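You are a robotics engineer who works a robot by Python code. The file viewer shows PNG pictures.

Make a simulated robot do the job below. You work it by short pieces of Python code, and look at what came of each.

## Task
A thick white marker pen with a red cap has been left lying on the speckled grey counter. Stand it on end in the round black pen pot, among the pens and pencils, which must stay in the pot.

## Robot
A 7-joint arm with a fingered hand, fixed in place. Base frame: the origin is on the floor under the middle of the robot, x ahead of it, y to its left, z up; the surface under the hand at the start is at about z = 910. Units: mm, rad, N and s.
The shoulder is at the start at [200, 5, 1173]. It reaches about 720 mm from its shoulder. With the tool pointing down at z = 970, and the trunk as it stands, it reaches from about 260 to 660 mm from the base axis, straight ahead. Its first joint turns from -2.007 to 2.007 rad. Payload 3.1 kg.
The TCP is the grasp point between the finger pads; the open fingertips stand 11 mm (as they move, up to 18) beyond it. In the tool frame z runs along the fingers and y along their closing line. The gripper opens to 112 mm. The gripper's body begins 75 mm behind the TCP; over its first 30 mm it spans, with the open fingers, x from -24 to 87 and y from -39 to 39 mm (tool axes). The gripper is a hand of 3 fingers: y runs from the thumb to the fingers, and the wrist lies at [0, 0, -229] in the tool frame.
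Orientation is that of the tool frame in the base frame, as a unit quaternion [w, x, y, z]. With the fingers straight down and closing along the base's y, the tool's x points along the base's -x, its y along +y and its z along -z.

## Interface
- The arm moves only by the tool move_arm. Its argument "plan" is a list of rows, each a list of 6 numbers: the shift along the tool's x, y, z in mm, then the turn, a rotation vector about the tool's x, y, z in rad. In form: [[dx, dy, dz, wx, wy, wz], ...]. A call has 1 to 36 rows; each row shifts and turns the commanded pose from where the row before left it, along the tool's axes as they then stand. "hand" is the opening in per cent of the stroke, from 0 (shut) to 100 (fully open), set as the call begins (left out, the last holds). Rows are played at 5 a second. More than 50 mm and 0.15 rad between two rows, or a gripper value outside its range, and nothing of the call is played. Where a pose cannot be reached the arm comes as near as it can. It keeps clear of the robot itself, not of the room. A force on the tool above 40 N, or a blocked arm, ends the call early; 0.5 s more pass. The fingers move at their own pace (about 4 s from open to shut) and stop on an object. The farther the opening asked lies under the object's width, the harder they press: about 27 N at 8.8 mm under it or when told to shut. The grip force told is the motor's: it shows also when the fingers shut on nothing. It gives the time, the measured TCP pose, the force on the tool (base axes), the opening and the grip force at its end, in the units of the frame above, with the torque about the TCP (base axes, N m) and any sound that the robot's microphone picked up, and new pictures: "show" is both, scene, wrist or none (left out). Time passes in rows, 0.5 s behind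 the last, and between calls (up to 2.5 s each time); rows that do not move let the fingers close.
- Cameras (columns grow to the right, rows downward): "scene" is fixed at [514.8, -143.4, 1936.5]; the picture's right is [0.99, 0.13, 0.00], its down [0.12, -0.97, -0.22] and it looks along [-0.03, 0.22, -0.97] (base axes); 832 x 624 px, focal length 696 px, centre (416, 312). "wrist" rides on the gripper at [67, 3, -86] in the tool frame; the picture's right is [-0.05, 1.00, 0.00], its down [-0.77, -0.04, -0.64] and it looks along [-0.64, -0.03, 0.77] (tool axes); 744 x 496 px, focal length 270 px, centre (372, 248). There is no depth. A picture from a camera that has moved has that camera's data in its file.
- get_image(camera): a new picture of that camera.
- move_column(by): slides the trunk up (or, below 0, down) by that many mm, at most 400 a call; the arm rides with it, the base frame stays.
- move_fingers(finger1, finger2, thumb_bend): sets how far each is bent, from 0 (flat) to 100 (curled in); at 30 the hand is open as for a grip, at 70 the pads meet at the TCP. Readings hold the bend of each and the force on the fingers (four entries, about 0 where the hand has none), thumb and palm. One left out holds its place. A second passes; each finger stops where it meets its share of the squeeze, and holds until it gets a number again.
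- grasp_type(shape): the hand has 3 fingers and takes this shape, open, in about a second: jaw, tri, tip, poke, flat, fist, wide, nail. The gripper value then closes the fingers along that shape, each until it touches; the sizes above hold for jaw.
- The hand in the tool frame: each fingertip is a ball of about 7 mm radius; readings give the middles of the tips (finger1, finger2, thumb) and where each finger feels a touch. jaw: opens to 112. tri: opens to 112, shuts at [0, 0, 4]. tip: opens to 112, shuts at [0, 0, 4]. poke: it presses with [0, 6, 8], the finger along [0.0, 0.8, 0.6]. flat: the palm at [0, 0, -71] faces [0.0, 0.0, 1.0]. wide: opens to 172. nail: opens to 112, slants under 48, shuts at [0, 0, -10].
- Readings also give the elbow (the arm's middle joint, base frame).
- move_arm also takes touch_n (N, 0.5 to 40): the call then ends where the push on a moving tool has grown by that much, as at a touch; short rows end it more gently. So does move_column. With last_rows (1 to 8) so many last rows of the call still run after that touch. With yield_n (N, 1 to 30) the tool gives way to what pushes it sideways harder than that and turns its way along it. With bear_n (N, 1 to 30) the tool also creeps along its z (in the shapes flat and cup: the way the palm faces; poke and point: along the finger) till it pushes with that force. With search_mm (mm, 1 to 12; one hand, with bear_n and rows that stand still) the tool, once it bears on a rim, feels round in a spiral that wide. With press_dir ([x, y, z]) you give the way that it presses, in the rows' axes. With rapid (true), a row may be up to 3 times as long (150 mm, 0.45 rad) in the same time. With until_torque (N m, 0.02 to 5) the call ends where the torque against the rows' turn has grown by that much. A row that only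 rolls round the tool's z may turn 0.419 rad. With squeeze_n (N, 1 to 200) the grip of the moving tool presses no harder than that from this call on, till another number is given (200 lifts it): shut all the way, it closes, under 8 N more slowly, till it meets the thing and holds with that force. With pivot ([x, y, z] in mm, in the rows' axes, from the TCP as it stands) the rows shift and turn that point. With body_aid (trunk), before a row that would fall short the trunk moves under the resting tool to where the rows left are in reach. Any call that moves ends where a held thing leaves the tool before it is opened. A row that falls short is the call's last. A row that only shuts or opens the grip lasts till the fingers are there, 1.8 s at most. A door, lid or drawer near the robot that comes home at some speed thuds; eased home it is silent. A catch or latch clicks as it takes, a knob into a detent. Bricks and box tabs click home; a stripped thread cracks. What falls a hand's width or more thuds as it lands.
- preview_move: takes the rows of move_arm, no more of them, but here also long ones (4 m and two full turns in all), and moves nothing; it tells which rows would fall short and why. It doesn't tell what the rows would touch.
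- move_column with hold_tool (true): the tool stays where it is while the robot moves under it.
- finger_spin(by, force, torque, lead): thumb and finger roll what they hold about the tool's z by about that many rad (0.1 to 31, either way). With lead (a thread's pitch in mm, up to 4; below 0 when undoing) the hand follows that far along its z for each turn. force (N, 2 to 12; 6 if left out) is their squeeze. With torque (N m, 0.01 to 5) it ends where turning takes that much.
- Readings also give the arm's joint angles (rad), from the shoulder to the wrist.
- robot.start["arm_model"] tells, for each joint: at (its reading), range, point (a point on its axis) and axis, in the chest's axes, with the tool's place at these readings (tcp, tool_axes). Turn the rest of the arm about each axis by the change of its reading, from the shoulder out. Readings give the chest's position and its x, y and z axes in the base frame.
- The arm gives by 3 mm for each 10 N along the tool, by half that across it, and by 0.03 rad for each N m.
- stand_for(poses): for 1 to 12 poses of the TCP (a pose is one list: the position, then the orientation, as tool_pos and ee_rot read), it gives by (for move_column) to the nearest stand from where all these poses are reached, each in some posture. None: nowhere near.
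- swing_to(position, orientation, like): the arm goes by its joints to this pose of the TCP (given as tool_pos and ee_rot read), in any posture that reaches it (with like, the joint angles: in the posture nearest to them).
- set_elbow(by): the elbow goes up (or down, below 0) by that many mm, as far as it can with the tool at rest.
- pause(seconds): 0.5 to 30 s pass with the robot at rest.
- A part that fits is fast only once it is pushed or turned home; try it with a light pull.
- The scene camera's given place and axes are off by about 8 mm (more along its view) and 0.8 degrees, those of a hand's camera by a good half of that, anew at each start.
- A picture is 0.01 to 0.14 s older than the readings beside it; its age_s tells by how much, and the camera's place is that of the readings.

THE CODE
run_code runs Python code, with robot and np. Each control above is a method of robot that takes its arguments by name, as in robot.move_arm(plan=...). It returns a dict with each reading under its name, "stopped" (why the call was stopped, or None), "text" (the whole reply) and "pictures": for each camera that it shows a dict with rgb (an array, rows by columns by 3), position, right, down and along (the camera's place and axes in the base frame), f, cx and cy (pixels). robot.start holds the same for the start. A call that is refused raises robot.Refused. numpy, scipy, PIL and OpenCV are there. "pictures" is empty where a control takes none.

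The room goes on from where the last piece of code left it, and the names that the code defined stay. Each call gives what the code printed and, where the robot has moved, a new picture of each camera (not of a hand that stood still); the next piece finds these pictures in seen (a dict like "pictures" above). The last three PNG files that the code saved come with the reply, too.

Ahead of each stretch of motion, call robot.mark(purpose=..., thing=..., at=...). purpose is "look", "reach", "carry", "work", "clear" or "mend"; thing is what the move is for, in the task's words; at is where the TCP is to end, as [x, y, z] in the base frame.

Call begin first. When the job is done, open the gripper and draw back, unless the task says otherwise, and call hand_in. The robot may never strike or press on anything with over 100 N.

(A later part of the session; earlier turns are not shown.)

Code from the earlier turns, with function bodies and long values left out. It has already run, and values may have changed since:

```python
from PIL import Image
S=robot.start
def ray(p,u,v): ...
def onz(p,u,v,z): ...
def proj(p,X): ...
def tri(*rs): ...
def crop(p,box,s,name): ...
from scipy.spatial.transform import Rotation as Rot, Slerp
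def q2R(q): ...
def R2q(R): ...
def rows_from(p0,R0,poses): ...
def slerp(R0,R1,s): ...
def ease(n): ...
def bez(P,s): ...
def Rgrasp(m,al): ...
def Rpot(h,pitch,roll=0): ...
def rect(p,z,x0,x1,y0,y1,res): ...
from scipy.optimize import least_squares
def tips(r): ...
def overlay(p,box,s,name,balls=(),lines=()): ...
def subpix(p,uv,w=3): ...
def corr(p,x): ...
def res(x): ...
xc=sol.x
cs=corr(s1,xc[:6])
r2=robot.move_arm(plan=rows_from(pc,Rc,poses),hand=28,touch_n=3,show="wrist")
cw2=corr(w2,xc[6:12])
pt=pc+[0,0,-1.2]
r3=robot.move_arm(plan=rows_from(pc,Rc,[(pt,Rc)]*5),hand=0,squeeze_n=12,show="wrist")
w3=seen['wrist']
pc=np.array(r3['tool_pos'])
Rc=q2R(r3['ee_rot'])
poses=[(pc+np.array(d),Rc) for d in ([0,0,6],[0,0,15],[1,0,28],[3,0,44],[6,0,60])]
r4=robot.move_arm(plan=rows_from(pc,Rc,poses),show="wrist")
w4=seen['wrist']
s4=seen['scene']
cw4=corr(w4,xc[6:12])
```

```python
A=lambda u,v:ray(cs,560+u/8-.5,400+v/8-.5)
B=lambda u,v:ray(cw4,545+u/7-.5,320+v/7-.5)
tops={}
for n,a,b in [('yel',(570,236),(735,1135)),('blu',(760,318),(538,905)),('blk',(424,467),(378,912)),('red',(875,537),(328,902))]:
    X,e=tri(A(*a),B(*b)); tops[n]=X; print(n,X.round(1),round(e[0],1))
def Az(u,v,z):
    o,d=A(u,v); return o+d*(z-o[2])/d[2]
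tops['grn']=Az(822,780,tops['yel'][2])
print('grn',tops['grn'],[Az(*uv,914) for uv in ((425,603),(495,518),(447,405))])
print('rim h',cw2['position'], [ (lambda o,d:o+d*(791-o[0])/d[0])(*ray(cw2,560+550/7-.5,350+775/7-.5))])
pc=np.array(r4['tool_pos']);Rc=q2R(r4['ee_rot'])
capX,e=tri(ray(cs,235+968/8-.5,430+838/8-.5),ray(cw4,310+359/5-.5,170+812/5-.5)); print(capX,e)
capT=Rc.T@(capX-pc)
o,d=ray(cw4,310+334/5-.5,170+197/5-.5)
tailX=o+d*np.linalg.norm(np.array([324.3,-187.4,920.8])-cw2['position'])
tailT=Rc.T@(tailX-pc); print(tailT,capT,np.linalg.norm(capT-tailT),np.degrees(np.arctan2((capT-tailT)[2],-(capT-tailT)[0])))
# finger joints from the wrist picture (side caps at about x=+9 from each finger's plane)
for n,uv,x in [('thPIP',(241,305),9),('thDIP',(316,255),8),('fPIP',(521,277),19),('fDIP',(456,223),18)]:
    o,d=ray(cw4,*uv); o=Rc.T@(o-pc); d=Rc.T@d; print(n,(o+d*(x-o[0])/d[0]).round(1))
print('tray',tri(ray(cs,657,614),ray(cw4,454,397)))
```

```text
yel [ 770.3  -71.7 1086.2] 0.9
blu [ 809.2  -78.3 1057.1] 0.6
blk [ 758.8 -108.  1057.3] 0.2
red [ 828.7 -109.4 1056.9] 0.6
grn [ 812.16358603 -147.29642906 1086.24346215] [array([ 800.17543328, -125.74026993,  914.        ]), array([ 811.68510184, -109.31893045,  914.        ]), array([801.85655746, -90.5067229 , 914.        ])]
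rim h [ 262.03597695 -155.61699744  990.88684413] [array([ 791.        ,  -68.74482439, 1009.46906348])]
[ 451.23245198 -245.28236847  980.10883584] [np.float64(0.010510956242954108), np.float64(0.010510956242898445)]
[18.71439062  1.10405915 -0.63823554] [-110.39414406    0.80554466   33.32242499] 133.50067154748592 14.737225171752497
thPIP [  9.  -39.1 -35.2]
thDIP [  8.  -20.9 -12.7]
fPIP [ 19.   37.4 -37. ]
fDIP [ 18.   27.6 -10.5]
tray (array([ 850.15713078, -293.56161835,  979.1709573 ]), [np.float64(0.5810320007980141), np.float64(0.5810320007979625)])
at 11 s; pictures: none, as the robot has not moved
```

```python
C=np.array([791.,-109.3]); RIM=1010.; FLOOR=913.
bots={'grn':np.array([800.2,-125.7,914]),'red':np.array([811.7,-109.3,914]),'blu':np.array([801.9,-90.5,914]),'blk':np.array([771,-108.5,914.]),'yel':np.array([781.5,-92,914.])}
prad={'grn':4,'yel':4,'red':5.5,'blu':5.5,'blk':6.5}
tailT=np.array([18.7,.8,0.3]); capT=np.array([-112,.8,35.])
def seg(a,b,n=25): return np.linspace(np.array(a,float),np.array(b,float),n)
def hand_pts(o=0):
    out=[]
    for x,sg in((10,1),(-10,1),(0,-1)):
        J=[[x,sg*(13+o),4],[x,sg*(26+o*.9),-11],[x,sg*(40+o*.6),-35],[x,sg*28,-78]]
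        out.append(np.vstack([np.c_[seg(a,b,10),np.full(10,r)] for a,b,r in zip(J[:-1],J[1:],(7.5,8.5,9.5))]))
    return np.vstack(out)
mk=np.c_[seg(tailT,capT,45),np.r_[np.full(29,8.7),np.full(16,10.)]]
def clear(P,p,R):
    W=p+P[:,:3]@R.T; out={}
    for k in tops:
        L=seg(bots[k],tops[k],80); out[k]=(np.linalg.norm(W[:,None]-L[None],axis=2).min(1)-P[:,3]).min()-prad[k]
    rr=np.linalg.norm(W[:,:2]-C,axis=1)
    out['pot']=(np.hypot(np.maximum(abs(rr-39.3)-1.5,0),np.maximum(W[:,2]-RIM,0))-P[:,3]).min()
    return {k:round(float(v),1) for k,v in out.items()}
def final_pose(h,rb,rr,az,gap):
    u=np.array([np.cos(az),np.sin(az)])
    b=np.r_[C+u*rb,FLOOR+1.5+gap]; t=np.r_[C+u*rr,RIM]; a=(t-b)/np.linalg.norm(t-b)
    aT=(tailT-capT)/np.linalg.norm(tailT-capT)
    R=Rot.align_vectors([a,[np.cos(h),np.sin(h),-.12]],[aT,[0,0,1]],weights=[1e4,1])[0].as_matrix()
    return b-R@capT,R,a
for h in (15,22,28):
  for az in(-120,-110):
    for rb,rr in((4,24),(10,24),(4,18)):
        p,R,a=final_pose(np.radians(h),rb,rr,np.radians(az),3)
        print(h,az,rb,rr,p.round(0),'pitch',np.degrees(-np.arcsin(R[2,2])).round(0),'hand',clear(hand_pts(6),p,R),'mk',clear(mk,p,R))
AM=S['arm_model']
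def fk(q,chest=np.array(r4['chest position'])):
    R=np.eye(3);t=np.zeros(3);pts=[]
    for qi,q0,P,a in zip(q,AM['at'],AM['point'],AM['axis']):
        a=np.array(a)/np.linalg.norm(a);P=np.array(P); pts.append(R@P+t+chest)
        Ri=Rot.from_rotvec(a*(qi-q0)).as_matrix(); t=R@(P-Ri@P)+t; R=R@Ri
    return R@np.array(AM['tcp'])+t+chest,Rot.from_matrix(R@np.array(AM['tool_axes']).T).as_matrix(),pts
print(fk(r4['joint angles'])[0],pc)
def ik(p,R,q0):
    f=lambda q:np.r_[(fk(q)[0]-p),300*Rot.from_matrix(R.T@fk(q)[1]).as_rotvec(),3*(q-q0)]
    lo,hi=np.array(AM['range']).T
    s=least_squares(f,np.clip(q0,lo+1e-3,hi-1e-3),bounds=(lo,hi)); return s.x,np.linalg.norm(s.fun[:6])
for h in (15,22,28):
    p,R,a=final_pose(np.radians(h),6,22,np.radians(-118),3)
    print(h,[np.round(x,2) for x in ik(p,R,np.array([.6,-.3,1.3,.8,2,.8,-.7]))],[np.round(x,2) for x in ik(p+a*125,R,np.array([.6,-.3,1.3,.8,2,.8,-.7]))])
```

```text
15 -120 4 24 [ 772. -135. 1031.] pitch 6.0 hand {'yel': 23.4, 'blu': 37.9, 'blk': -11.5, 'red': 42.1, 'grn': 18.4, 'pot': 1.1} mk {'yel': 8.4, 'blu': 10.5, 'blk': 2.2, 'red': 7.7, 'grn': 3.5, 'pot': 4.8}
15 -120 10 24 [ 772. -134. 1033.] pitch 9.0 hand {'yel': 22.2, 'blu': 36.8, 'blk': -12.8, 'red': 41.6, 'grn': 16.9, 'pot': 3.1} mk {'yel': 12.6, 'blu': 16.4, 'blk': 1.4, 'red': 11.8, 'grn': 2.5, 'pot': 4.9}
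15 -120 4 18 [ 775. -128. 1033.] pitch 9.0 hand {'yel': 16.3, 'blu': 31.2, 'blk': -9.0, 'red': 38.4, 'grn': 12.6, 'pot': 3.0} mk {'yel': 8.4, 'blu': 10.5, 'blk': 2.2, 'red': 7.7, 'grn': 3.5, 'pot': 10.9}
15 -110 4 24 [ 776. -137. 1032.] pitch 8.0 hand {'yel': 23.0, 'blu': 36.3, 'blk': -12.3, 'red': 37.9, 'grn': 15.1, 'pot': 1.1} mk {'yel': 8.8, 'blu': 10.4, 'blk': 2.9, 'red': 7.2, 'grn': 2.8, 'pot': 4.8}
15 -110 10 24 [ 776. -136. 1033.] pitch 10.0 hand {'yel': 21.8, 'blu': 35.3, 'blk': -13.0, 'red': 37.5, 'grn': 13.7, 'pot': 3.1} mk {'yel': 13.6, 'blu': 16.3, 'blk': 3.2, 'red': 10.6, 'grn': 0.8, 'pot': 4.9}
15 -110 4 18 [ 779. -130. 1033.] pitch 10.0 hand {'yel': 15.9, 'blu': 29.8, 'blk': -9.6, 'red': 35.0, 'grn': 9.6, 'pot': 2.8} mk {'yel': 8.8, 'blu': 10.4, 'blk': 2.9, 'red': 7.2, 'grn': 2.8, 'pot': 10.9}
22 -120 4 24 [ 772. -135. 1031.] pitch 5.0 hand {'yel': 26.4, 'blu': 40.1, 'blk': -8.7, 'red': 44.4, 'grn': 16.1, 'pot': 1.2} mk {'yel': 8.4, 'blu': 10.5, 'blk': 2.2, 'red': 7.7, 'grn': 3.5, 'pot': 4.8}
22 -120 10 24 [ 772. -134. 1033.] pitch 8.0 hand {'yel': 25.3, 'blu': 39.1, 'blk': -9.8, 'red': 43.9, 'grn': 14.7, 'pot': 3.2} mk {'yel': 12.6, 'blu': 16.4, 'blk': 1.4, 'red': 11.8, 'grn': 2.5, 'pot': 4.9}
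22 -120 4 18 [ 775. -129. 1033.] pitch 8.0 hand {'yel': 19.5, 'blu': 33.4, 'blk': -12.1, 'red': 40.2, 'grn': 10.4, 'pot': 3.3} mk {'yel': 8.4, 'blu': 10.5, 'blk': 2.2, 'red': 7.7, 'grn': 3.5, 'pot': 10.9}
22 -110 4 24 [ 776. -137. 1032.] pitch 7.0 hand {'yel': 27.0, 'blu': 38.4, 'blk': -8.1, 'red': 40.2, 'grn': 13.0, 'pot': 1.1} mk {'yel': 8.8, 'blu': 10.4, 'blk': 2.9, 'red': 7.2, 'grn': 2.8, 'pot': 4.8}
22 -110 10 24 [ 777. -136. 1033.] pitch 9.0 hand {'yel': 25.9, 'blu': 37.4, 'blk': -9.3, 'red': 39.8, 'grn': 11.5, 'pot': 3.1} mk {'yel': 13.6, 'blu': 16.3, 'blk': 3.2, 'red': 10.6, 'grn': 0.8, 'pot': 4.9}
22 -110 4 18 [ 779. -131. 1033.] pitch 9.0 hand {'yel': 20.0, 'blu': 32.0, 'blk': -12.6, 'red': 37.3, 'grn': 7.4, 'pot': 2.9} mk {'yel': 8.8, 'blu': 10.4, 'blk': 2.9, 'red': 7.2, 'grn': 2.8, 'pot': 10.9}
28 -120 4 24 [ 772. -136. 1031.] pitch 5.0 hand {'yel': 28.1, 'blu': 42.0, 'blk': -6.3, 'red': 44.9, 'grn': 14.2, 'pot': 1.4} mk {'yel': 8.4, 'blu': 10.5, 'blk': 2.2, 'red': 7.7, 'grn': 3.5, 'pot': 4.8}
28 -120 10 24 [ 772. -135. 1033.] pitch 8.0 hand {'yel': 27.0, 'blu': 41.1, 'blk': -7.5, 'red': 44.1, 'grn': 12.8, 'pot': 3.4} mk {'yel': 12.6, 'blu': 16.4, 'blk': 1.4, 'red': 11.8, 'grn': 2.5, 'pot': 4.9}
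28 -120 4 18 [ 775. -130. 1033.] pitch 8.0 hand {'yel': 21.4, 'blu': 35.5, 'blk': -12.9, 'red': 38.3, 'grn': 8.6, 'pot': 3.5} mk {'yel': 8.4, 'blu': 10.5, 'blk': 2.2, 'red': 7.7, 'grn': 3.5, 'pot': 10.9}
28 -110 4 24 [ 776. -138. 1031.] pitch 6.0 hand {'yel': 29.4, 'blu': 40.3, 'blk': -5.3, 'red': 42.2, 'grn': 11.0, 'pot': 1.1} mk {'yel': 8.8, 'blu': 10.4, 'blk': 2.9, 'red': 7.2, 'grn': 2.8, 'pot': 4.8}
28 -110 10 24 [ 777. -137. 1033.] pitch 9.0 hand {'yel': 28.3, 'blu': 39.3, 'blk': -6.4, 'red': 41.8, 'grn': 9.6, 'pot': 3.2} mk {'yel': 13.6, 'blu': 16.3, 'blk': 3.2, 'red': 10.6, 'grn': 0.8, 'pot': 4.9}
28 -110 4 18 [ 779. -131. 1033.] pitch 9.0 hand {'yel': 22.4, 'blu': 33.9, 'blk': -12.0, 'red': 37.0, 'grn': 5.5, 'pot': 3.1} mk {'yel': 8.8, 'blu': 10.4, 'blk': 2.9, 'red': 7.2, 'grn': 2.8, 'pot': 10.9}
[ 346.98634031 -195.81427343  983.92198643] [ 347.2 -195.7  984.2]
15 [array([ 0.64, -0.37,  1.27,  1.23,  2.44,  0.89, -1.04]), np.float64(0.09)] [array([ 0.74, -0.45,  0.89,  1.38,  2.27,  0.75, -0.81]), np.float64(0.09)]
22 [array([ 0.68, -0.37,  1.35,  1.05,  2.21,  0.92, -0.88]), np.float64(0.06)] [array([ 0.76, -0.42,  0.98,  1.23,  2.05,  0.83, -0.65]), np.float64(0.06)]
28 [array([ 0.66, -0.29,  1.45,  0.84,  2.  ,  0.96, -0.71]), np.float64(0.01)] [array([ 0.74, -0.35,  1.06,  1.07,  1.87,  0.92, -0.52]), np.float64(0.03)]
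at 11 s; pictures: none, as the robot has not moved
```

```python
from scipy.optimize import minimize
def pose2(h,bx,by,rr,az,gap):
    u=np.array([np.cos(az),np.sin(az)])
    b=np.r_[C+[bx,by],FLOOR+2+gap]; t=np.r_[C+u*rr,RIM]; a=(t-b)/np.linalg.norm(t-b)
    aT=(tailT-capT)/np.linalg.norm(tailT-capT)
    R=Rot.align_vectors([a,[np.cos(h),np.sin(h),-.12]],[aT,[0,0,1]],weights=[1e4,1])[0].as_matrix()
    return b-R@capT,R,a
best={}
for h in (25,30,33,36):
  for gap in (4,8):
    def cost(x):
        p,R,a=pose2(np.radians(h),x[0],x[1],x[2],np.radians(x[3]),gap)
        c=np.array(list(clear(hand_pts(4),p,R).values())+[v+1 for v in clear(mk,p,R).values()])
        return np.log(np.exp(-c/1.).sum())
    x0=np.array([0,-4,25,-100.])
    s=minimize(cost,x0,method='Nelder-Mead',options=dict(initial_simplex=np.vstack([x0,x0+np.diag([3,3,2,8])]),maxfev=250))
    x=s.x;p,R,a=pose2(np.radians(h),x[0],x[1],x[2],np.radians(x[3]),gap); best[h,gap]=(p,R,a)
    print(h,gap,x.round(1),p.round(0),'pitch',np.degrees(-np.arcsin(R[2,2])).round(0),clear(hand_pts(4),p,R),clear(mk,p,R),'wrist',(p-229*R[:,2]).round(0))
    print('    ',ik(p,R,np.array([.6,-.3,1.3,.8,2,.8,-.7]))[0].round(2),robot.stand_for(poses=[list(p)+R2q(R),list(p+a*125)+R2q(R)])['text'])
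```

```text
25 4 [ -2.   -2.3  29.1 -92.6] [ 785. -146. 1031.] pitch 9.0 {'yel': 35.3, 'blu': 42.1, 'blk': 1.1, 'red': 35.0, 'grn': 11.5, 'pot': 2.3} {'yel': 7.5, 'blu': 9.6, 'blk': 2.1, 'red': 7.7, 'grn': 1.9, 'pot': -0.2} wrist [ 580. -243. 1065.]
     [ 0.61 -0.23  1.47  0.77  1.96  0.9  -0.48] by: None
25 8 [ -0.3   2.1  27.9 -91.9] [ 785. -146. 1033.] pitch 7.0 {'yel': 36.4, 'blu': 43.0, 'blk': 1.9, 'red': 35.5, 'grn': 12.3, 'pot': 3.7} {'yel': 4.9, 'blu': 5.4, 'blk': 4.0, 'red': 6.5, 'grn': 2.7, 'pot': 0.7} wrist [ 579. -243. 1061.]
     [ 0.61 -0.24  1.48  0.78  2.01  0.92 -0.48] by: None
30 4 [  -1.1   -3.3   28.2 -108.9] [ 775. -143. 1031.] pitch 4.0 {'yel': 36.9, 'blu': 46.4, 'blk': 2.5, 'red': 44.7, 'grn': 14.7, 'pot': 2.1} {'yel': 8.8, 'blu': 10.1, 'blk': 3.2, 'red': 7.0, 'grn': 3.2, 'pot': 0.7} wrist [ 576. -255. 1046.]
     [ 0.61 -0.2   1.57  0.65  1.94  1.02 -0.55] by: None
30 8 [ 1.600e+00  1.000e-01  2.710e+01 -1.088e+02] [ 775. -144. 1034.] pitch 1.0 {'yel': 37.7, 'blu': 47.3, 'blk': 3.0, 'red': 45.6, 'grn': 15.8, 'pot': 4.1} {'yel': 7.5, 'blu': 6.2, 'blk': 5.7, 'red': 4.6, 'grn': 4.5, 'pot': 1.6} wrist [ 574. -254. 1039.]
     [ 0.61 -0.2   1.59  0.65  2.    1.05 -0.57] by: None
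33 4 [  -1.9   -4.7   27.2 -106.4] [ 777. -143. 1032.] pitch 5.0 {'yel': 36.6, 'blu': 45.4, 'blk': 2.6, 'red': 43.6, 'grn': 11.5, 'pot': 2.5} {'yel': 9.8, 'blu': 11.7, 'blk': 2.8, 'red': 8.0, 'grn': 2.7, 'pot': 1.7} wrist [ 585. -266. 1052.]
     [ 0.5  -0.04  1.69  0.36  1.76  1.05 -0.34] by: None
33 8 [-1.000e-01 -1.200e+00  2.640e+01 -1.067e+02] [ 776. -143. 1035.] pitch 3.0 {'yel': 37.8, 'blu': 46.7, 'blk': 3.5, 'red': 44.7, 'grn': 12.9, 'pot': 4.8} {'yel': 7.8, 'blu': 8.1, 'blk': 4.2, 'red': 6.3, 'grn': 4.5, 'pot': 2.4} wrist [ 583. -265. 1045.]
     [ 0.5  -0.05  1.7   0.37  1.81  1.06 -0.36] by: None
36 4 [  -2.1   -5.3   26.6 -104.5] [ 779. -142. 1033.] pitch 5.0 {'yel': 36.7, 'blu': 45.1, 'blk': 3.3, 'red': 42.6, 'grn': 9.1, 'pot': 2.7} {'yel': 10.2, 'blu': 12.2, 'blk': 2.8, 'red': 8.3, 'grn': 2.4, 'pot': 2.3} wrist [ 594. -276. 1054.]
     [ 0.47 -0.    1.71  0.3   1.7   1.08 -0.29] by: None
36 8 [ 1.000e-01 -1.100e+00  2.570e+01 -1.043e+02] [ 778. -143. 1035.] pitch 3.0 {'yel': 38.0, 'blu': 46.3, 'blk': 4.2, 'red': 43.2, 'grn': 10.4, 'pot': 4.8} {'yel': 7.7, 'blu': 7.9, 'blk': 4.4, 'red': 6.1, 'grn': 4.3, 'pot': 3.1} wrist [ 591. -275. 1046.]
     [ 0.47 -0.    1.73  0.3   1.75  1.1  -0.3 ] by: None
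at 11 s; pictures: scene, wrist
```

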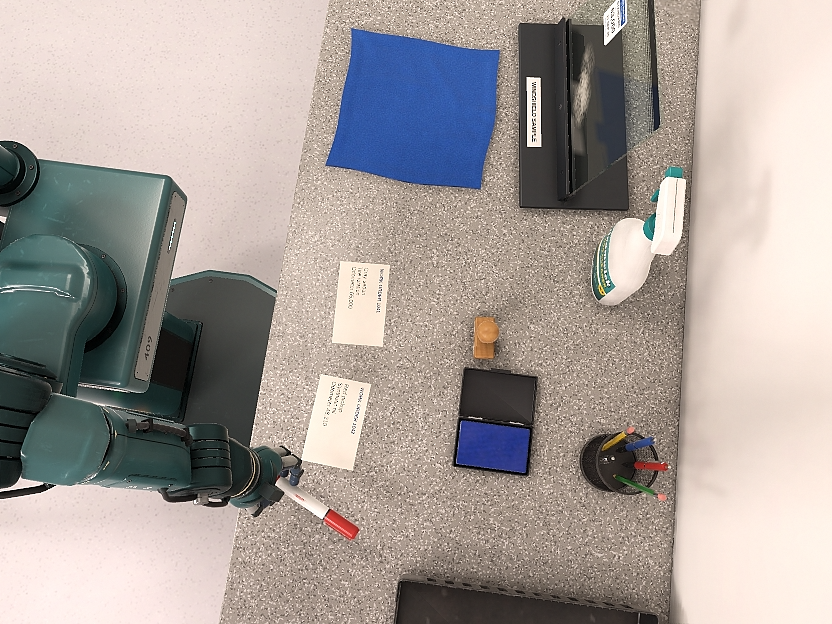

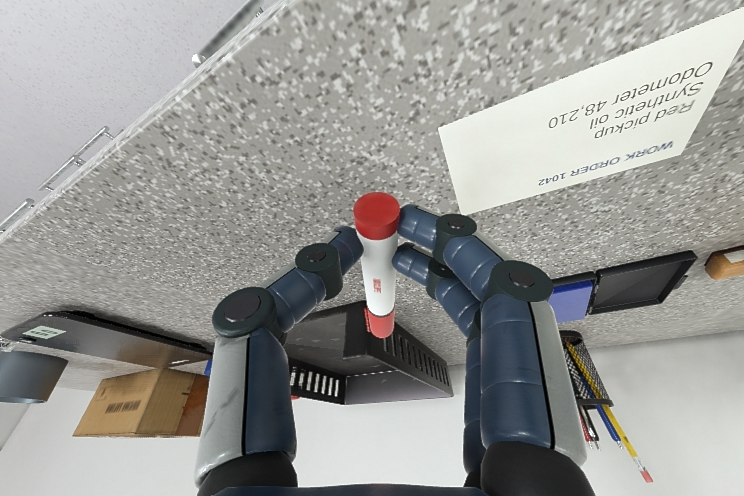

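```python
def hand_pts(o=0,ot=None):
    ot=o if ot is None else ot
    out=[]
    Js=[[[x,12.5+o,4.3],[x,27+o*.9,-10.5],[x,38+o*.6,-37],[x,26,-78]] for x in (10,-10)]+[[[0,-12-ot,3.3],[0,-22-ot*.9,-12.7],[0,-39-ot*.6,-35],[0,-26,-78]]]
    for J in Js:
        out.append(np.vstack([np.c_[seg(a,b,10),np.linspace(r0,r1,10)] for a,b,r0,r1 in zip(J[:-1],J[1:],(7,7.8,9.5),(7.8,9.5,9.5))]))
    return np.vstack(out)
def carry_path(ph,Rh,n):
    Pc=[pc,pc+[60,5,110],ph+[-130,-60,25],ph]
    return [(bez(Pc,s),slerp(Rc,Rh,np.clip(s/0.9,0,1)**1.1)) for s in ease(n)]
for h in (14,18,21,24,27):
  for gap in (5,):
    def cost(x):
        p,R,a=pose2(np.radians(h),x[0],x[1],x[2],np.radians(x[3]),gap)
        c=np.array(list(clear(hand_pts(4,2),p,R).values())+[v+1 for v in clear(mk,p,R).values()])
        return np.log(np.exp(-c/1.).sum())
    x0=np.array([0,-4,25,-100.])
    s=minimize(cost,x0,method='Nelder-Mead',options=dict(initial_simplex=np.vstack([x0,x0+np.diag([3,3,2,8])]),maxfev=250))
    x=s.x;p,R,a=pose2(np.radians(h),x[0],x[1],x[2],np.radians(x[3]),gap); best[h,gap]=(p,R,a)
    print(h,gap,x.round(1),p.round(0),'pitch',np.degrees(-np.arcsin(R[2,2])).round(0),clear(hand_pts(4,2),p,R),clear(mk,p,R),'wrist',(p-229*R[:,2]).round(0))
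    cp=carry_path(p+a*115,R,20)
    print('    ',robot.preview_move(plan=rows_from(pc,Rc,cp+[(p+a*60,R),(p,R)]))['text'])
```

```text
14 5 [   0.3    0.2   28.8 -112.8] [ 772. -142. 1031.] pitch 4.0 {'yel': 36.9, 'blu': 47.0, 'blk': 1.4, 'red': 44.0, 'grn': 22.2, 'pot': 2.2} {'yel': 6.4, 'blu': 6.4, 'blk': 4.2, 'red': 5.4, 'grn': 5.0, 'pot': -0.0} wrist [ 550. -195. 1049.]
     every row is in reach
fingertips at the last pose, as now bent (base frame): [[780.0, -155.0, 1038.0], [778.0, -150.0, 1019.0], [773.0, -129.0, 1035.0]]
18 5 [  -0.    -0.8   27.8 -106.7] [ 776. -143. 1032.] pitch 6.0 {'yel': 37.7, 'blu': 45.9, 'blk': 2.1, 'red': 41.6, 'grn': 17.8, 'pot': 2.4} {'yel': 7.1, 'blu': 7.4, 'blk': 4.0, 'red': 5.8, 'grn': 4.2, 'pot': 1.0} wrist [ 559. -212. 1054.]
     every row is in reach
fingertips at the last pose, as now bent (base frame): [[785.0, -154.0, 1039.0], [782.0, -150.0, 1020.0], [776.0, -129.0, 1036.0]]
21 5 [-1.00e-01 -2.40e+00  2.73e+01 -1.05e+02] [ 777. -143. 1032.] pitch 6.0 {'yel': 38.1, 'blu': 45.4, 'blk': 2.8, 'red': 41.1, 'grn': 15.6, 'pot': 2.9} {'yel': 8.4, 'blu': 8.8, 'blk': 4.1, 'red': 6.0, 'grn': 3.3, 'pot': 1.5} wrist [ 564. -223. 1055.]
     every row is in reach
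fingertips at the last pose, as now bent (base frame): [[787.0, -153.0, 1040.0], [784.0, -150.0, 1020.0], [776.0, -129.0, 1036.0]]
24 5 [  -0.5   -3.2   26.5 -104. ] [ 778. -142. 1033.] pitch 6.0 {'yel': 38.0, 'blu': 44.9, 'blk': 3.3, 'red': 40.8, 'grn': 13.3, 'pot': 3.2} {'yel': 9.1, 'blu': 9.8, 'blk': 3.9, 'red': 6.5, 'grn': 2.9, 'pot': 2.3} wrist [ 570. -234. 1057.]
     every row is in reach
fingertips at the last pose, as now bent (base frame): [[789.0, -152.0, 1041.0], [785.0, -149.0, 1021.0], [777.0, -128.0, 1036.0]]
27 5 [  -0.7   -3.3   25.7 -102.6] [ 779. -141. 1033.] pitch 6.0 {'yel': 38.1, 'blu': 44.5, 'blk': 4.0, 'red': 40.4, 'grn': 11.1, 'pot': 3.3} {'yel': 9.1, 'blu': 10.0, 'blk': 3.7, 'red': 6.7, 'grn': 3.0, 'pot': 3.0} wrist [ 576. -244. 1058.]
     every row is in reach
fingertips at the last pose, as now bent (base frame): [[790.0, -151.0, 1041.0], [787.0, -149.0, 1021.0], [777.0, -128.0, 1036.0]]
at 11 s; pictures: scene, wrist
```

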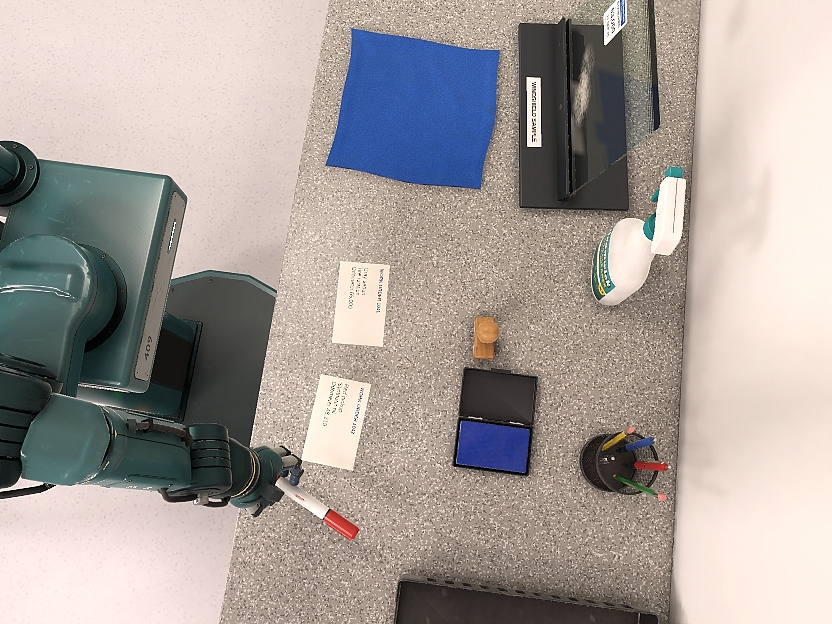

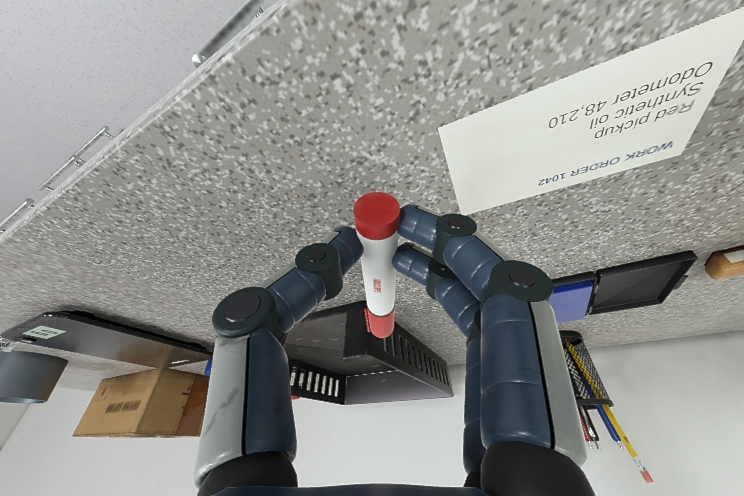

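```python
pf,Rf,af=best[24,5]
bh=np.r_[C+15*np.array([np.cos(np.radians(-115)),np.sin(np.radians(-115))]),1035]
ph=bh-Rf@capT; print(ph)
def carry_path(n):
    Pc=[pc,pc+[130,15,130],ph+[-110,-75,25],ph]
    out=[]
    for s in ease(n):
        u=np.clip(s/0.92,0,1); u=.35*u+.65*(3*u*u-2*u**3)
        out.append((bez(Pc,s),slerp(Rc,Rf,u)))
    return out
def resample(n):
    fine=[(pc,Rc)]+carry_path(400); rw=np.array(rows_from(pc,Rc,fine[1:]))
    c=np.r_[0,np.cumsum(np.hypot(np.linalg.norm(rw[:,:3],axis=1)/45,np.linalg.norm(rw[:,3:],axis=1)/.14))]
    w=np.minimum(1,np.minimum((np.arange(n)+1)/2.5,(n-np.arange(n))/5)); t=np.cumsum(w)/w.sum()*c[-1]
    return [fine[min(400,np.searchsorted(c,x-1e-9))] for x in t]
cp=resample(25); rows=rows_from(pc,Rc,cp); q=np.array(r4['joint angles'])
for (p,R),rw in zip(cp,rows):
    q,e=ik(p,R,q)
    print(p.round(0),'tip',(p+R@capT).round(0),'cam',(p+R@[87,0,-86]).round(0),round(np.linalg.norm(rw[:3])),round(np.linalg.norm(rw[3:]),3),q.round(2),min(clear(mk,p,R).values()))
print(robot.preview_move(plan=rows_from(pc,Rc,cp+[(pf,Rf)]))['text'])
for s in np.linspace(0,1,9):
    p=ph+(pf-ph)*s; print(p.round(0),clear(mk,p,Rf),clear(hand_pts(0),p,Rf))
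```

```text
[ 772.20242057 -152.27330034 1147.92175866]
[ 358. -195.  995.] tip [ 463. -247.  988.] cam [ 264. -148. 1058.] 16 0.035 [ 1.47 -1.33  0.3   2.37 -0.26  0.25 -0.98] 304.9
[ 378. -193. 1013.] tip [ 480. -251. 1003.] cam [ 287. -146. 1079.] 27 0.083 [ 1.46 -1.29  0.29  2.24 -0.02  0.38 -1.18] 290.6
[ 401. -193. 1031.] tip [ 498. -256. 1015.] cam [ 313. -144. 1102.] 29 0.116 [ 1.44 -1.23  0.31  2.1   0.14  0.53 -1.28] 277.2
[ 420. -192. 1046.] tip [ 512. -261. 1023.] cam [ 336. -145. 1121.] 24 0.117 [ 1.41 -1.16  0.34  1.98  0.25  0.65 -1.31] 267.5
[ 438. -193. 1058.] tip [ 524. -266. 1028.] cam [ 359. -146. 1139.] 22 0.126 [ 1.39 -1.09  0.39  1.86  0.34  0.76 -1.31] 259.2
[ 457. -193. 1070.] tip [ 536. -270. 1031.] cam [ 382. -148. 1156.] 22 0.136 [ 1.36 -1.01  0.43  1.75  0.43  0.87 -1.29] 251.4
[ 473. -194. 1080.] tip [ 546. -273. 1033.] cam [ 403. -152. 1171.] 20 0.13 [ 1.33 -0.94  0.48  1.65  0.51  0.95 -1.25] 244.5
[ 490. -194. 1089.] tip [ 556. -274. 1034.] cam [ 423. -156. 1184.] 18 0.13 [ 1.3  -0.88  0.53  1.56  0.59  1.03 -1.21] 237.6
[ 506. -195. 1098.] tip [ 565. -274. 1034.] cam [ 443. -161. 1197.] 19 0.137 [ 1.27 -0.82  0.58  1.48  0.67  1.09 -1.16] 229.9
[ 522. -196. 1105.] tip [ 573. -272. 1033.] cam [ 461. -167. 1208.] 17 0.13 [ 1.25 -0.76  0.63  1.42  0.75  1.14 -1.1 ] 221.9
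[ 537. -196. 1112.] tip [ 582. -269. 1032.] cam [ 480. -173. 1218.] 17 0.134 [ 1.22 -0.71  0.68  1.36  0.83  1.18 -1.04] 212.6
[ 553. -196. 1119.] tip [ 592. -264. 1031.] cam [ 498. -179. 1227.] 17 0.135 [ 1.2  -0.67  0.72  1.31  0.91  1.2  -0.98] 202.1
[ 569. -196. 1125.] tip [ 601. -257. 1030.] cam [ 516. -186. 1234.] 17 0.136 [ 1.18 -0.64  0.76  1.28  1.    1.21 -0.91] 190.6
[ 584. -196. 1130.] tip [ 611. -250. 1029.] cam [ 533. -193. 1241.] 17 0.134 [ 1.16 -0.61  0.79  1.26  1.09  1.21 -0.85] 177.9
[ 600. -196. 1135.] tip [ 622. -241. 1029.] cam [ 549. -200. 1246.] 16 0.131 [ 1.15 -0.59  0.82  1.25  1.18  1.19 -0.8 ] 164.3
[ 616. -195. 1140.] tip [ 635. -231. 1029.] cam [ 565. -207. 1250.] 17 0.138 [ 1.13 -0.58  0.84  1.25  1.29  1.17 -0.75] 148.3
[ 633. -194. 1143.] tip [ 648. -220. 1030.] cam [ 581. -212. 1253.] 17 0.131 [ 1.11 -0.58  0.86  1.26  1.39  1.14 -0.71] 131.5
[ 651. -193. 1147.] tip [ 663. -207. 1031.] cam [ 598. -218. 1255.] 19 0.141 [ 1.09 -0.58  0.88  1.27  1.51  1.1  -0.67] 111.5
[ 668. -190. 1150.] tip [ 680. -194. 1033.] cam [ 614. -221. 1255.] 18 0.127 [ 1.07 -0.58  0.9   1.28  1.62  1.06 -0.65] 91.8
[ 688. -186. 1152.] tip [ 699. -179. 1036.] cam [ 631. -223. 1254.] 20 0.132 [ 1.04 -0.58  0.92  1.28  1.75  1.01 -0.62] 69.1
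[ 709. -181. 1153.] tip [ 720. -164. 1038.] cam [ 650. -223. 1252.] 22 0.124 [ 1.01 -0.58  0.95  1.27  1.88  0.96 -0.6 ] 45.7
[ 730. -174. 1153.] tip [ 742. -149. 1039.] cam [ 668. -220. 1249.] 22 0.096 [ 0.96 -0.58  0.98  1.24  1.98  0.92 -0.58] 26.8
[ 749. -166. 1152.] tip [ 761. -137. 1039.] cam [ 686. -213. 1246.] 21 0.05 [ 0.91 -0.56  1.02  1.19  2.03  0.88 -0.56] 12.0
[ 765. -157. 1149.] tip [ 777. -128. 1037.] cam [ 702. -204. 1243.] 18 0.0 [ 0.85 -0.52  1.07  1.1   2.01  0.85 -0.52] 9.2
[ 772. -152. 1148.] tip [ 785. -123. 1035.] cam [ 709. -199. 1242.] 9 0.0 [ 0.83 -0.5   1.09  1.06  2.01  0.83 -0.5 ] 11.6
every row is in reach
fingertips at the last pose, as now bent (base frame): [[789.0, -152.0, 1041.0], [785.0, -149.0, 1021.0], [776.0, -128.0, 1036.0]]
[ 772. -152. 1148.] {'yel': 32.1, 'blu': 33.0, 'blk': 11.6, 'red': 27.8, 'grn': 15.7, 'pot': 23.8} {'yel': 82.5, 'blu': 104.8, 'blk': 82.6, 'red': 93.3, 'grn': 49.6, 'pot': 118.8}
[ 773. -151. 1134.] {'yel': 29.2, 'blu': 30.1, 'blk': 10.5, 'red': 25.1, 'grn': 14.0, 'pot': 16.5} {'yel': 72.2, 'blu': 93.6, 'blk': 70.7, 'red': 82.1, 'grn': 37.8, 'pot': 104.3}
[ 774. -150. 1119.] {'yel': 26.3, 'blu': 27.2, 'blk': 9.4, 'red': 22.4, 'grn': 12.4, 'pot': 14.0} {'yel': 63.2, 'blu': 82.3, 'blk': 57.8, 'red': 71.9, 'grn': 28.0, 'pot': 89.9}
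[ 774. -148. 1105.] {'yel': 23.4, 'blu': 24.3, 'blk': 8.4, 'red': 19.7, 'grn': 10.7, 'pot': 11.9} {'yel': 56.0, 'blu': 72.0, 'blk': 44.3, 'red': 63.1, 'grn': 21.8, 'pot': 75.4}
[ 775. -147. 1090.] {'yel': 20.4, 'blu': 21.4, 'blk': 7.4, 'red': 17.0, 'grn': 9.1, 'pot': 9.8} {'yel': 51.2, 'blu': 63.1, 'blk': 31.3, 'red': 56.2, 'grn': 19.8, 'pot': 61.0}
[ 776. -146. 1076.] {'yel': 17.6, 'blu': 18.5, 'blk': 6.4, 'red': 14.4, 'grn': 7.5, 'pot': 8.7} {'yel': 48.3, 'blu': 56.2, 'blk': 19.3, 'red': 50.6, 'grn': 16.5, 'pot': 46.5}
[ 777. -145. 1062.] {'yel': 14.7, 'blu': 15.6, 'blk': 5.5, 'red': 11.7, 'grn': 6.0, 'pot': 6.7} {'yel': 45.4, 'blu': 51.7, 'blk': 9.6, 'red': 46.2, 'grn': 15.1, 'pot': 32.1}
[ 777. -143. 1047.] {'yel': 11.9, 'blu': 12.7, 'blk': 4.7, 'red': 9.1, 'grn': 4.4, 'pot': 4.5} {'yel': 42.5, 'blu': 48.8, 'blk': 5.7, 'red': 43.5, 'grn': 13.8, 'pot': 17.7}
[ 778. -142. 1033.] {'yel': 9.1, 'blu': 9.8, 'blk': 3.9, 'red': 6.5, 'grn': 2.9, 'pot': 2.3} {'yel': 39.6, 'blu': 45.9, 'blk': 4.6, 'red': 40.7, 'grn': 12.5, 'pot': 3.2}
at 11 s; pictures: scene, wrist
```

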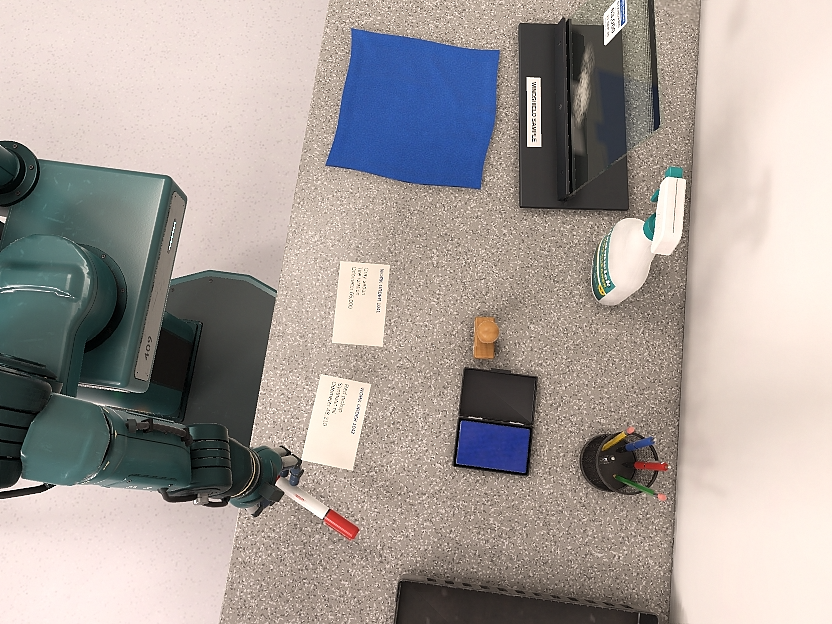

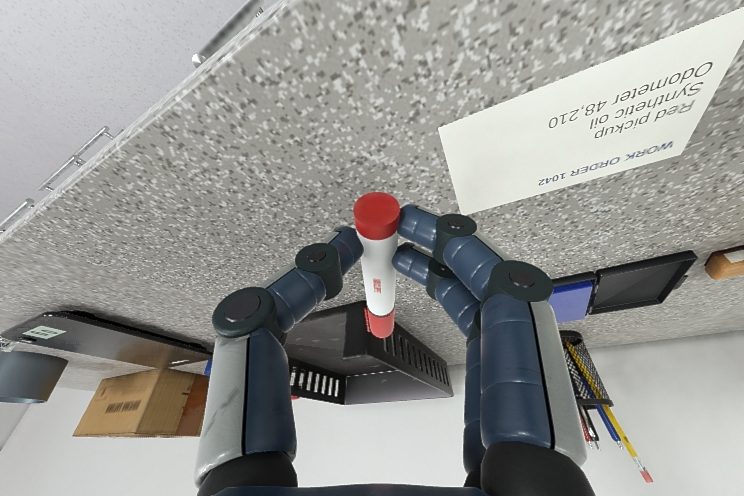

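```python
ph=ph+(ph-pf)/(ph-pf)[2]*30
cp=resample(25); rows=rows_from(pc,Rc,cp)
print(ph,np.linalg.norm(np.array(rows)[:,3:],axis=1).max(),min(min(clear(mk,p,R).values()) for p,R in cp))
robot.mark(purpose="carry",thing="white marker pen with a red cap",at=[float(x) for x in pf])
r5=robot.move_arm(plan=rows,show="both")
print(r5['text'])
```

```text
[ 770.67287808 -154.97199385 1177.92175866] 0.13780878591054113 13.0
t: 11.9
tool_pos: [445.5, -193.9, 1065.2]
ee_rot: [0.06, 0.395, 0.906, 0.137]
contact_force: [0.0, -0.5, -1.0]
ft_torque: [0.02, 0.01, 0.04]
grip_width: 0.3
grasp_force: 0.1
shape: jaw
bend: [70.0, 70.0, 71.0]
finger forces: [0.1, 0.0, 0.0, 0.0, 0.1, 0.1]
fingertips: [[9.8, 6.7, 4.3], [-9.7, 6.0, 4.0], [0.1, -5.1, 1.6]]
joint angles: [1.306, -0.974, 0.363, 1.868, 0.372, 0.799, -1.326]
elbow: [204.5, -170.5, 1396.7]
joints allow a turn about the tool's z of: [4.712, -1.745]
trunk travel left (down, up): [-767.0, 223.0]
chest position: [1.4, -0.6, 1189.8]
chest axes: [[1.0, 0.0, -0.001], [0.0, 1.0, 0.0008], [0.001, -0.0008, 1.0]]
stopped in row 6: the held thing left the tool; the commanded pose is now the measured one
at 12 s; pictures: scene, wrist
```

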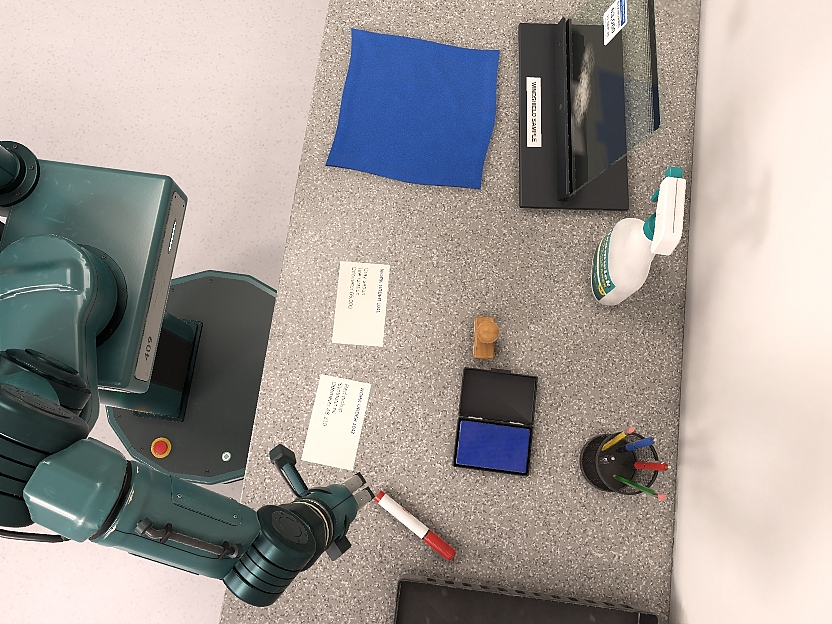

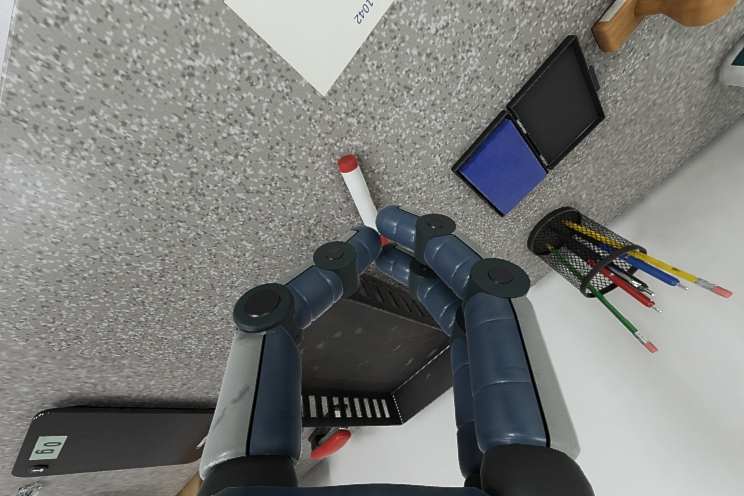

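```python
w5=seen['wrist']; s5=seen['scene']; cw5=corr(w5,xc[6:12])
g=robot.get_image(camera='scene'); print(g['text'])
s5b=g['pictures']['scene']
Image.fromarray(np.hstack([s['rgb'][470:600,350:480] for s in (r5['pictures']['scene'],s5,s5b)])).resize((1560,520),Image.LANCZOS).save('a.png')
crop(s5b,(350,470,480,600),8,'b.png')
crop(w5,(300,130,450,280),7,'c.png')
```

```text
taken
at 12 s; pictures: a.png, b.png, c.png
```

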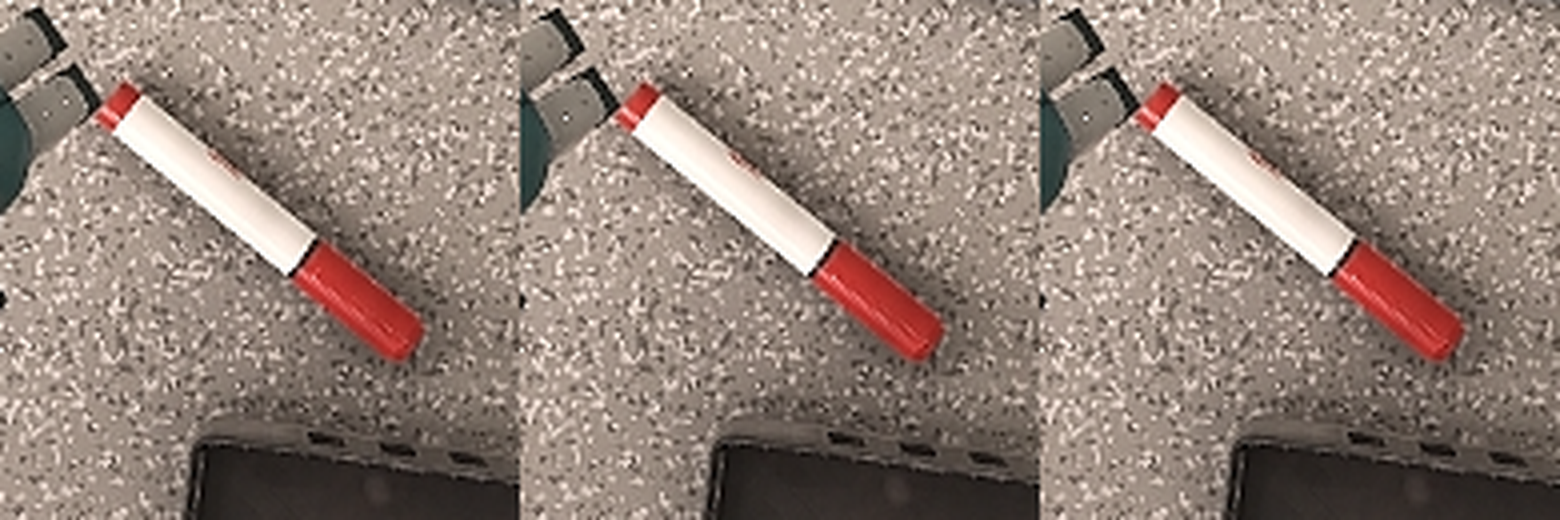

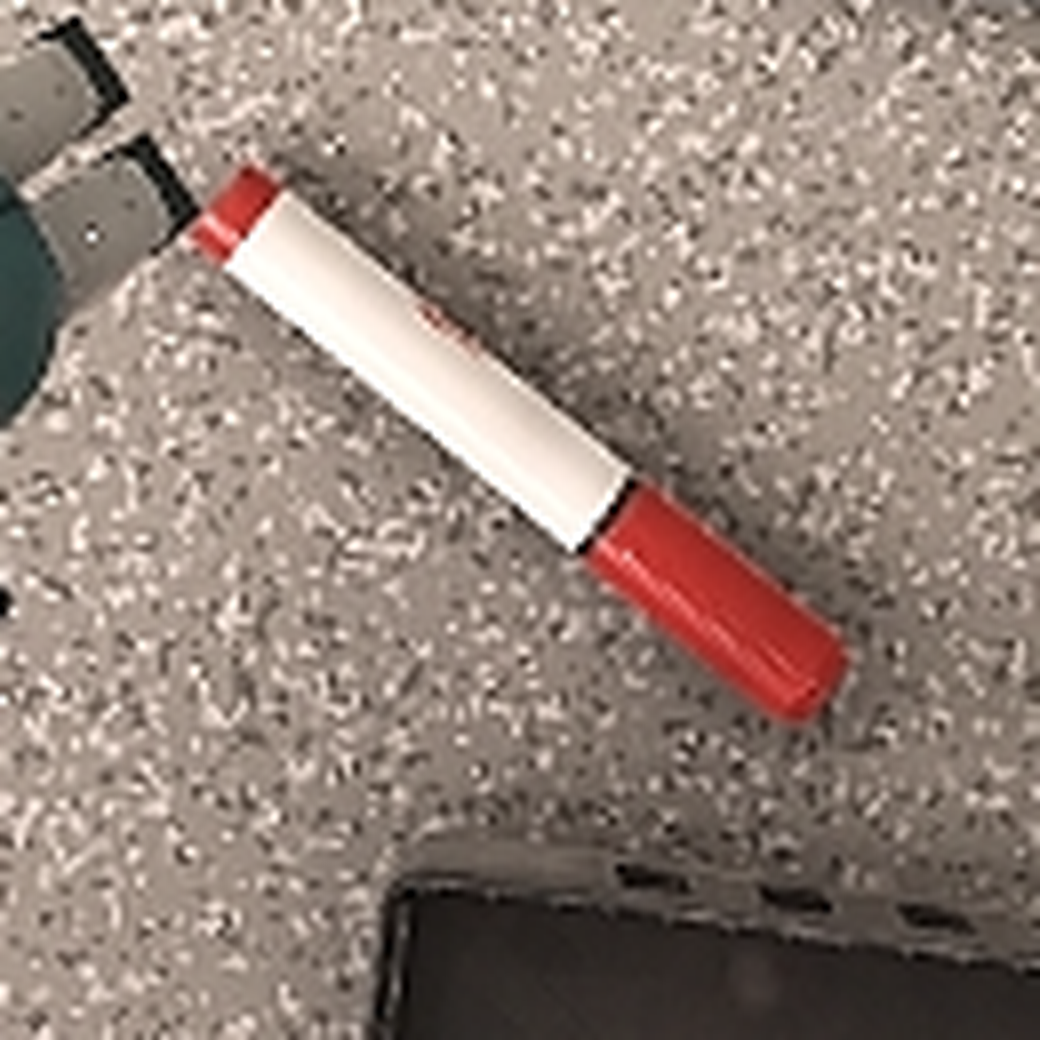

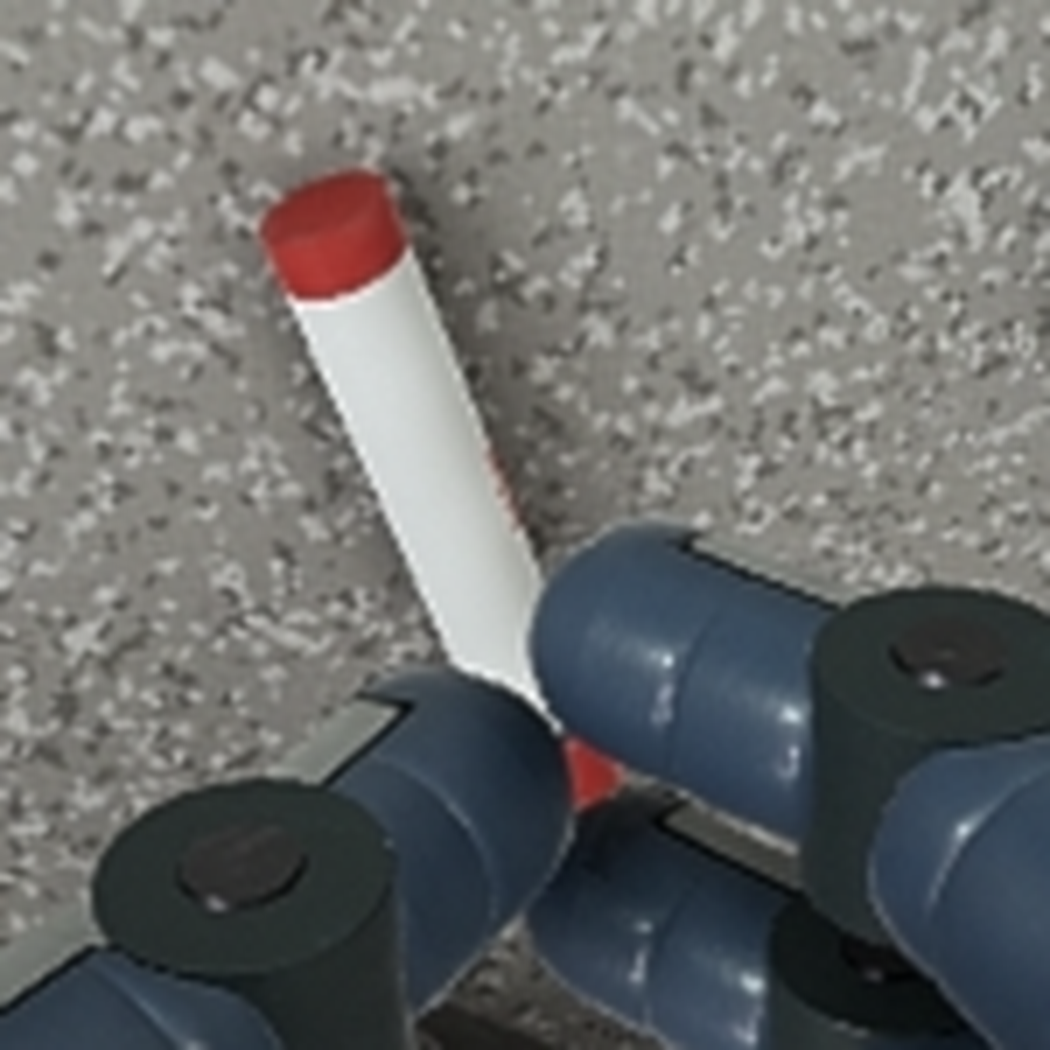

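```python
tl,e=tri(ray(cs,350+222/8-.5,470+201/8-.5),ray(cw5,300+325/7-.5,130+208/7-.5)); print(tl,e)
tail=onz(cs,350+222/8-.5,470+201/8-.5,920.5); cap=onz(cs,350+828/8-.5,470+692/8-.5,921); print(tail,cap,np.linalg.norm(cap-tail))
m=cap-tail;m[2]=0;m/=np.linalg.norm(m)
def set_marker(alpha,back=20):
    global tailT,capT,mk
    d=np.array([-np.cos(alpha),0,np.sin(alpha)]); c=np.array([0,.5,3.3])
    tailT=c-d*back; capT=c+d*(135-back); mk=np.c_[seg(tailT,capT,45),np.r_[np.full(29,8.7),np.full(16,10.)]]
def tray_clear(p,R):
    q,e=ik(p,R,np.array([.6,-.3,1.3,.8,2,.8,-.7])); _,_,pts=fk(q)
    w=pts[5]; fa=pts[5]-pts[4]; fa/=np.linalg.norm(fa); ax=np.cross(fa,R[:,2]); ax/=np.linalg.norm(ax)
    E=seg([512,-293,980],[850,-293,980],170)-w
    al_=abs(E@ax)-60; rd=np.linalg.norm(E-np.outer(E@ax,ax),axis=1)-38
    return np.hypot(np.maximum(al_,0),np.maximum(rd,0)).min().round(1),q.round(2)
pc=np.array(r5['tool_pos']);Rc=q2R(r5['ee_rot'])
for ald in (3,6):
  set_marker(np.radians(ald))
  for h in (15,19,23):
    gap=7
    def cost(x):
        p,R,a=pose2(np.radians(h),x[0],x[1],x[2],np.radians(x[3]),gap)
        c=np.array(list(clear(hand_pts(4,2),p,R).values())+[v+1 for v in clear(mk,p,R).values()])
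        return np.log(np.exp(-c/1.).sum())+15*R[2,2]
    x0=np.array([0,-4,25,-100.])
    s=minimize(cost,x0,method='Nelder-Mead',options=dict(initial_simplex=np.vstack([x0,x0+np.diag([3,3,2,8])]),maxfev=250))
    x=s.x;p,R,a=pose2(np.radians(h),x[0],x[1],x[2],np.radians(x[3]),gap); best[ald,h]=(p,R,a)
    print(ald,h,x.round(1),p.round(0),'pitch',np.degrees(-np.arcsin(R[2,2])).round(0),clear(hand_pts(4,2),p,R),clear(mk,p,R),'wrist',(p-229*R[:,2]).round(0),tray_clear(p,R))
    cp=[(pc+(p+a*115-pc)*s,slerp(Rc,R,s)) for s in np.linspace(.1,1,10)]
    print('    ',robot.preview_move(plan=rows_from(pc,Rc,cp+[(p+a*60,R),(p,R)]))['text'].split('\n')[0])
```

```text
[ 470.1301902  -194.00828222  919.04832379] [np.float64(0.6992996784062399), np.float64(0.6992996784061465)]
[ 470.02238818 -194.61771167  920.5       ] [ 585.52953876 -263.09458566  921.        ] 134.28043084272377
3 15 [-3.800e+00  1.000e-01  2.940e+01 -1.009e+02] [ 782. -145. 1031.] pitch -2.0 {'yel': 35.9, 'blu': 45.0, 'blk': 0.1, 'red': 36.7, 'grn': 14.8, 'pot': 2.7} {'yel': 5.1, 'blu': 9.0, 'blk': 0.4, 'red': 9.8, 'grn': 5.3, 'pot': -0.7} wrist [ 558. -194. 1024.] (np.float64(41.0), array([ 0.6 , -0.31,  1.44,  1.07,  2.56,  1.06, -0.93]))
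     every row is in reach
3 19 [-22.  -20.9  31.7 -97.7] [ 788. -144. 1035.] pitch 11.0 {'yel': 35.6, 'blu': 41.4, 'blk': -0.8, 'red': 31.4, 'grn': 8.9, 'pot': 6.5} {'yel': 26.8, 'blu': 36.6, 'blk': 5.3, 'red': 32.1, 'grn': 2.0, 'pot': -2.5} wrist [ 577. -220. 1080.] (np.float64(85.0), array([ 0.64, -0.32,  1.35,  0.97,  2.12,  0.79, -0.7 ]))
     every row is in reach
3 23 [ -5.3  -9.8  28.3 -90.6] [ 789. -144. 1035.] pitch 2.0 {'yel': 36.8, 'blu': 41.2, 'blk': 1.0, 'red': 31.6, 'grn': 7.8, 'pot': 5.4} {'yel': 14.2, 'blu': 18.1, 'blk': 2.2, 'red': 13.0, 'grn': 2.0, 'pot': 0.6} wrist [ 576. -229. 1041.] (np.float64(50.0), array([ 0.62, -0.27,  1.52,  0.79,  2.19,  0.96, -0.71]))
     every row is in reach
6 15 [ -5.5  -5.2  30.2 -97.8] [ 784. -146. 1033.] pitch 3.0 {'yel': 36.0, 'blu': 44.5, 'blk': -0.1, 'red': 35.1, 'grn': 14.5, 'pot': 4.7} {'yel': 9.7, 'blu': 14.2, 'blk': -0.2, 'red': 12.0, 'grn': 4.3, 'pot': -1.2} wrist [ 562. -201. 1046.] (np.float64(59.5), array([ 0.62, -0.33,  1.38,  1.09,  2.46,  0.95, -0.89]))
     every row is in reach
6 19 [-11.9 -13.6  31.1 -89.3] [ 791. -146. 1034.] pitch 10.0 {'yel': 36.3, 'blu': 41.8, 'blk': -0.3, 'red': 29.5, 'grn': 9.4, 'pot': 6.4} {'yel': 17.7, 'blu': 24.7, 'blk': 0.4, 'red': 20.4, 'grn': 1.1, 'pot': -2.1} wrist [ 579. -222. 1073.] (np.float64(79.0), array([ 0.63, -0.3 ,  1.38,  0.92,  2.14,  0.81, -0.65]))
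     every row is in reach
6 23 [ -4.1  -5.8  28.3 -90.5] [ 789. -144. 1034.] pitch 3.0 {'yel': 37.8, 'blu': 42.1, 'blk': 2.0, 'red': 32.1, 'grn': 8.7, 'pot': 4.3} {'yel': 10.6, 'blu': 13.9, 'blk': 1.4, 'red': 10.7, 'grn': 2.0, 'pot': 0.6} wrist [ 577. -230. 1046.] (np.float64(52.8), array([ 0.62, -0.27,  1.5 ,  0.8 ,  2.17,  0.94, -0.66]))
     every row is in reach
at 12 s; pictures: scene, wrist
```

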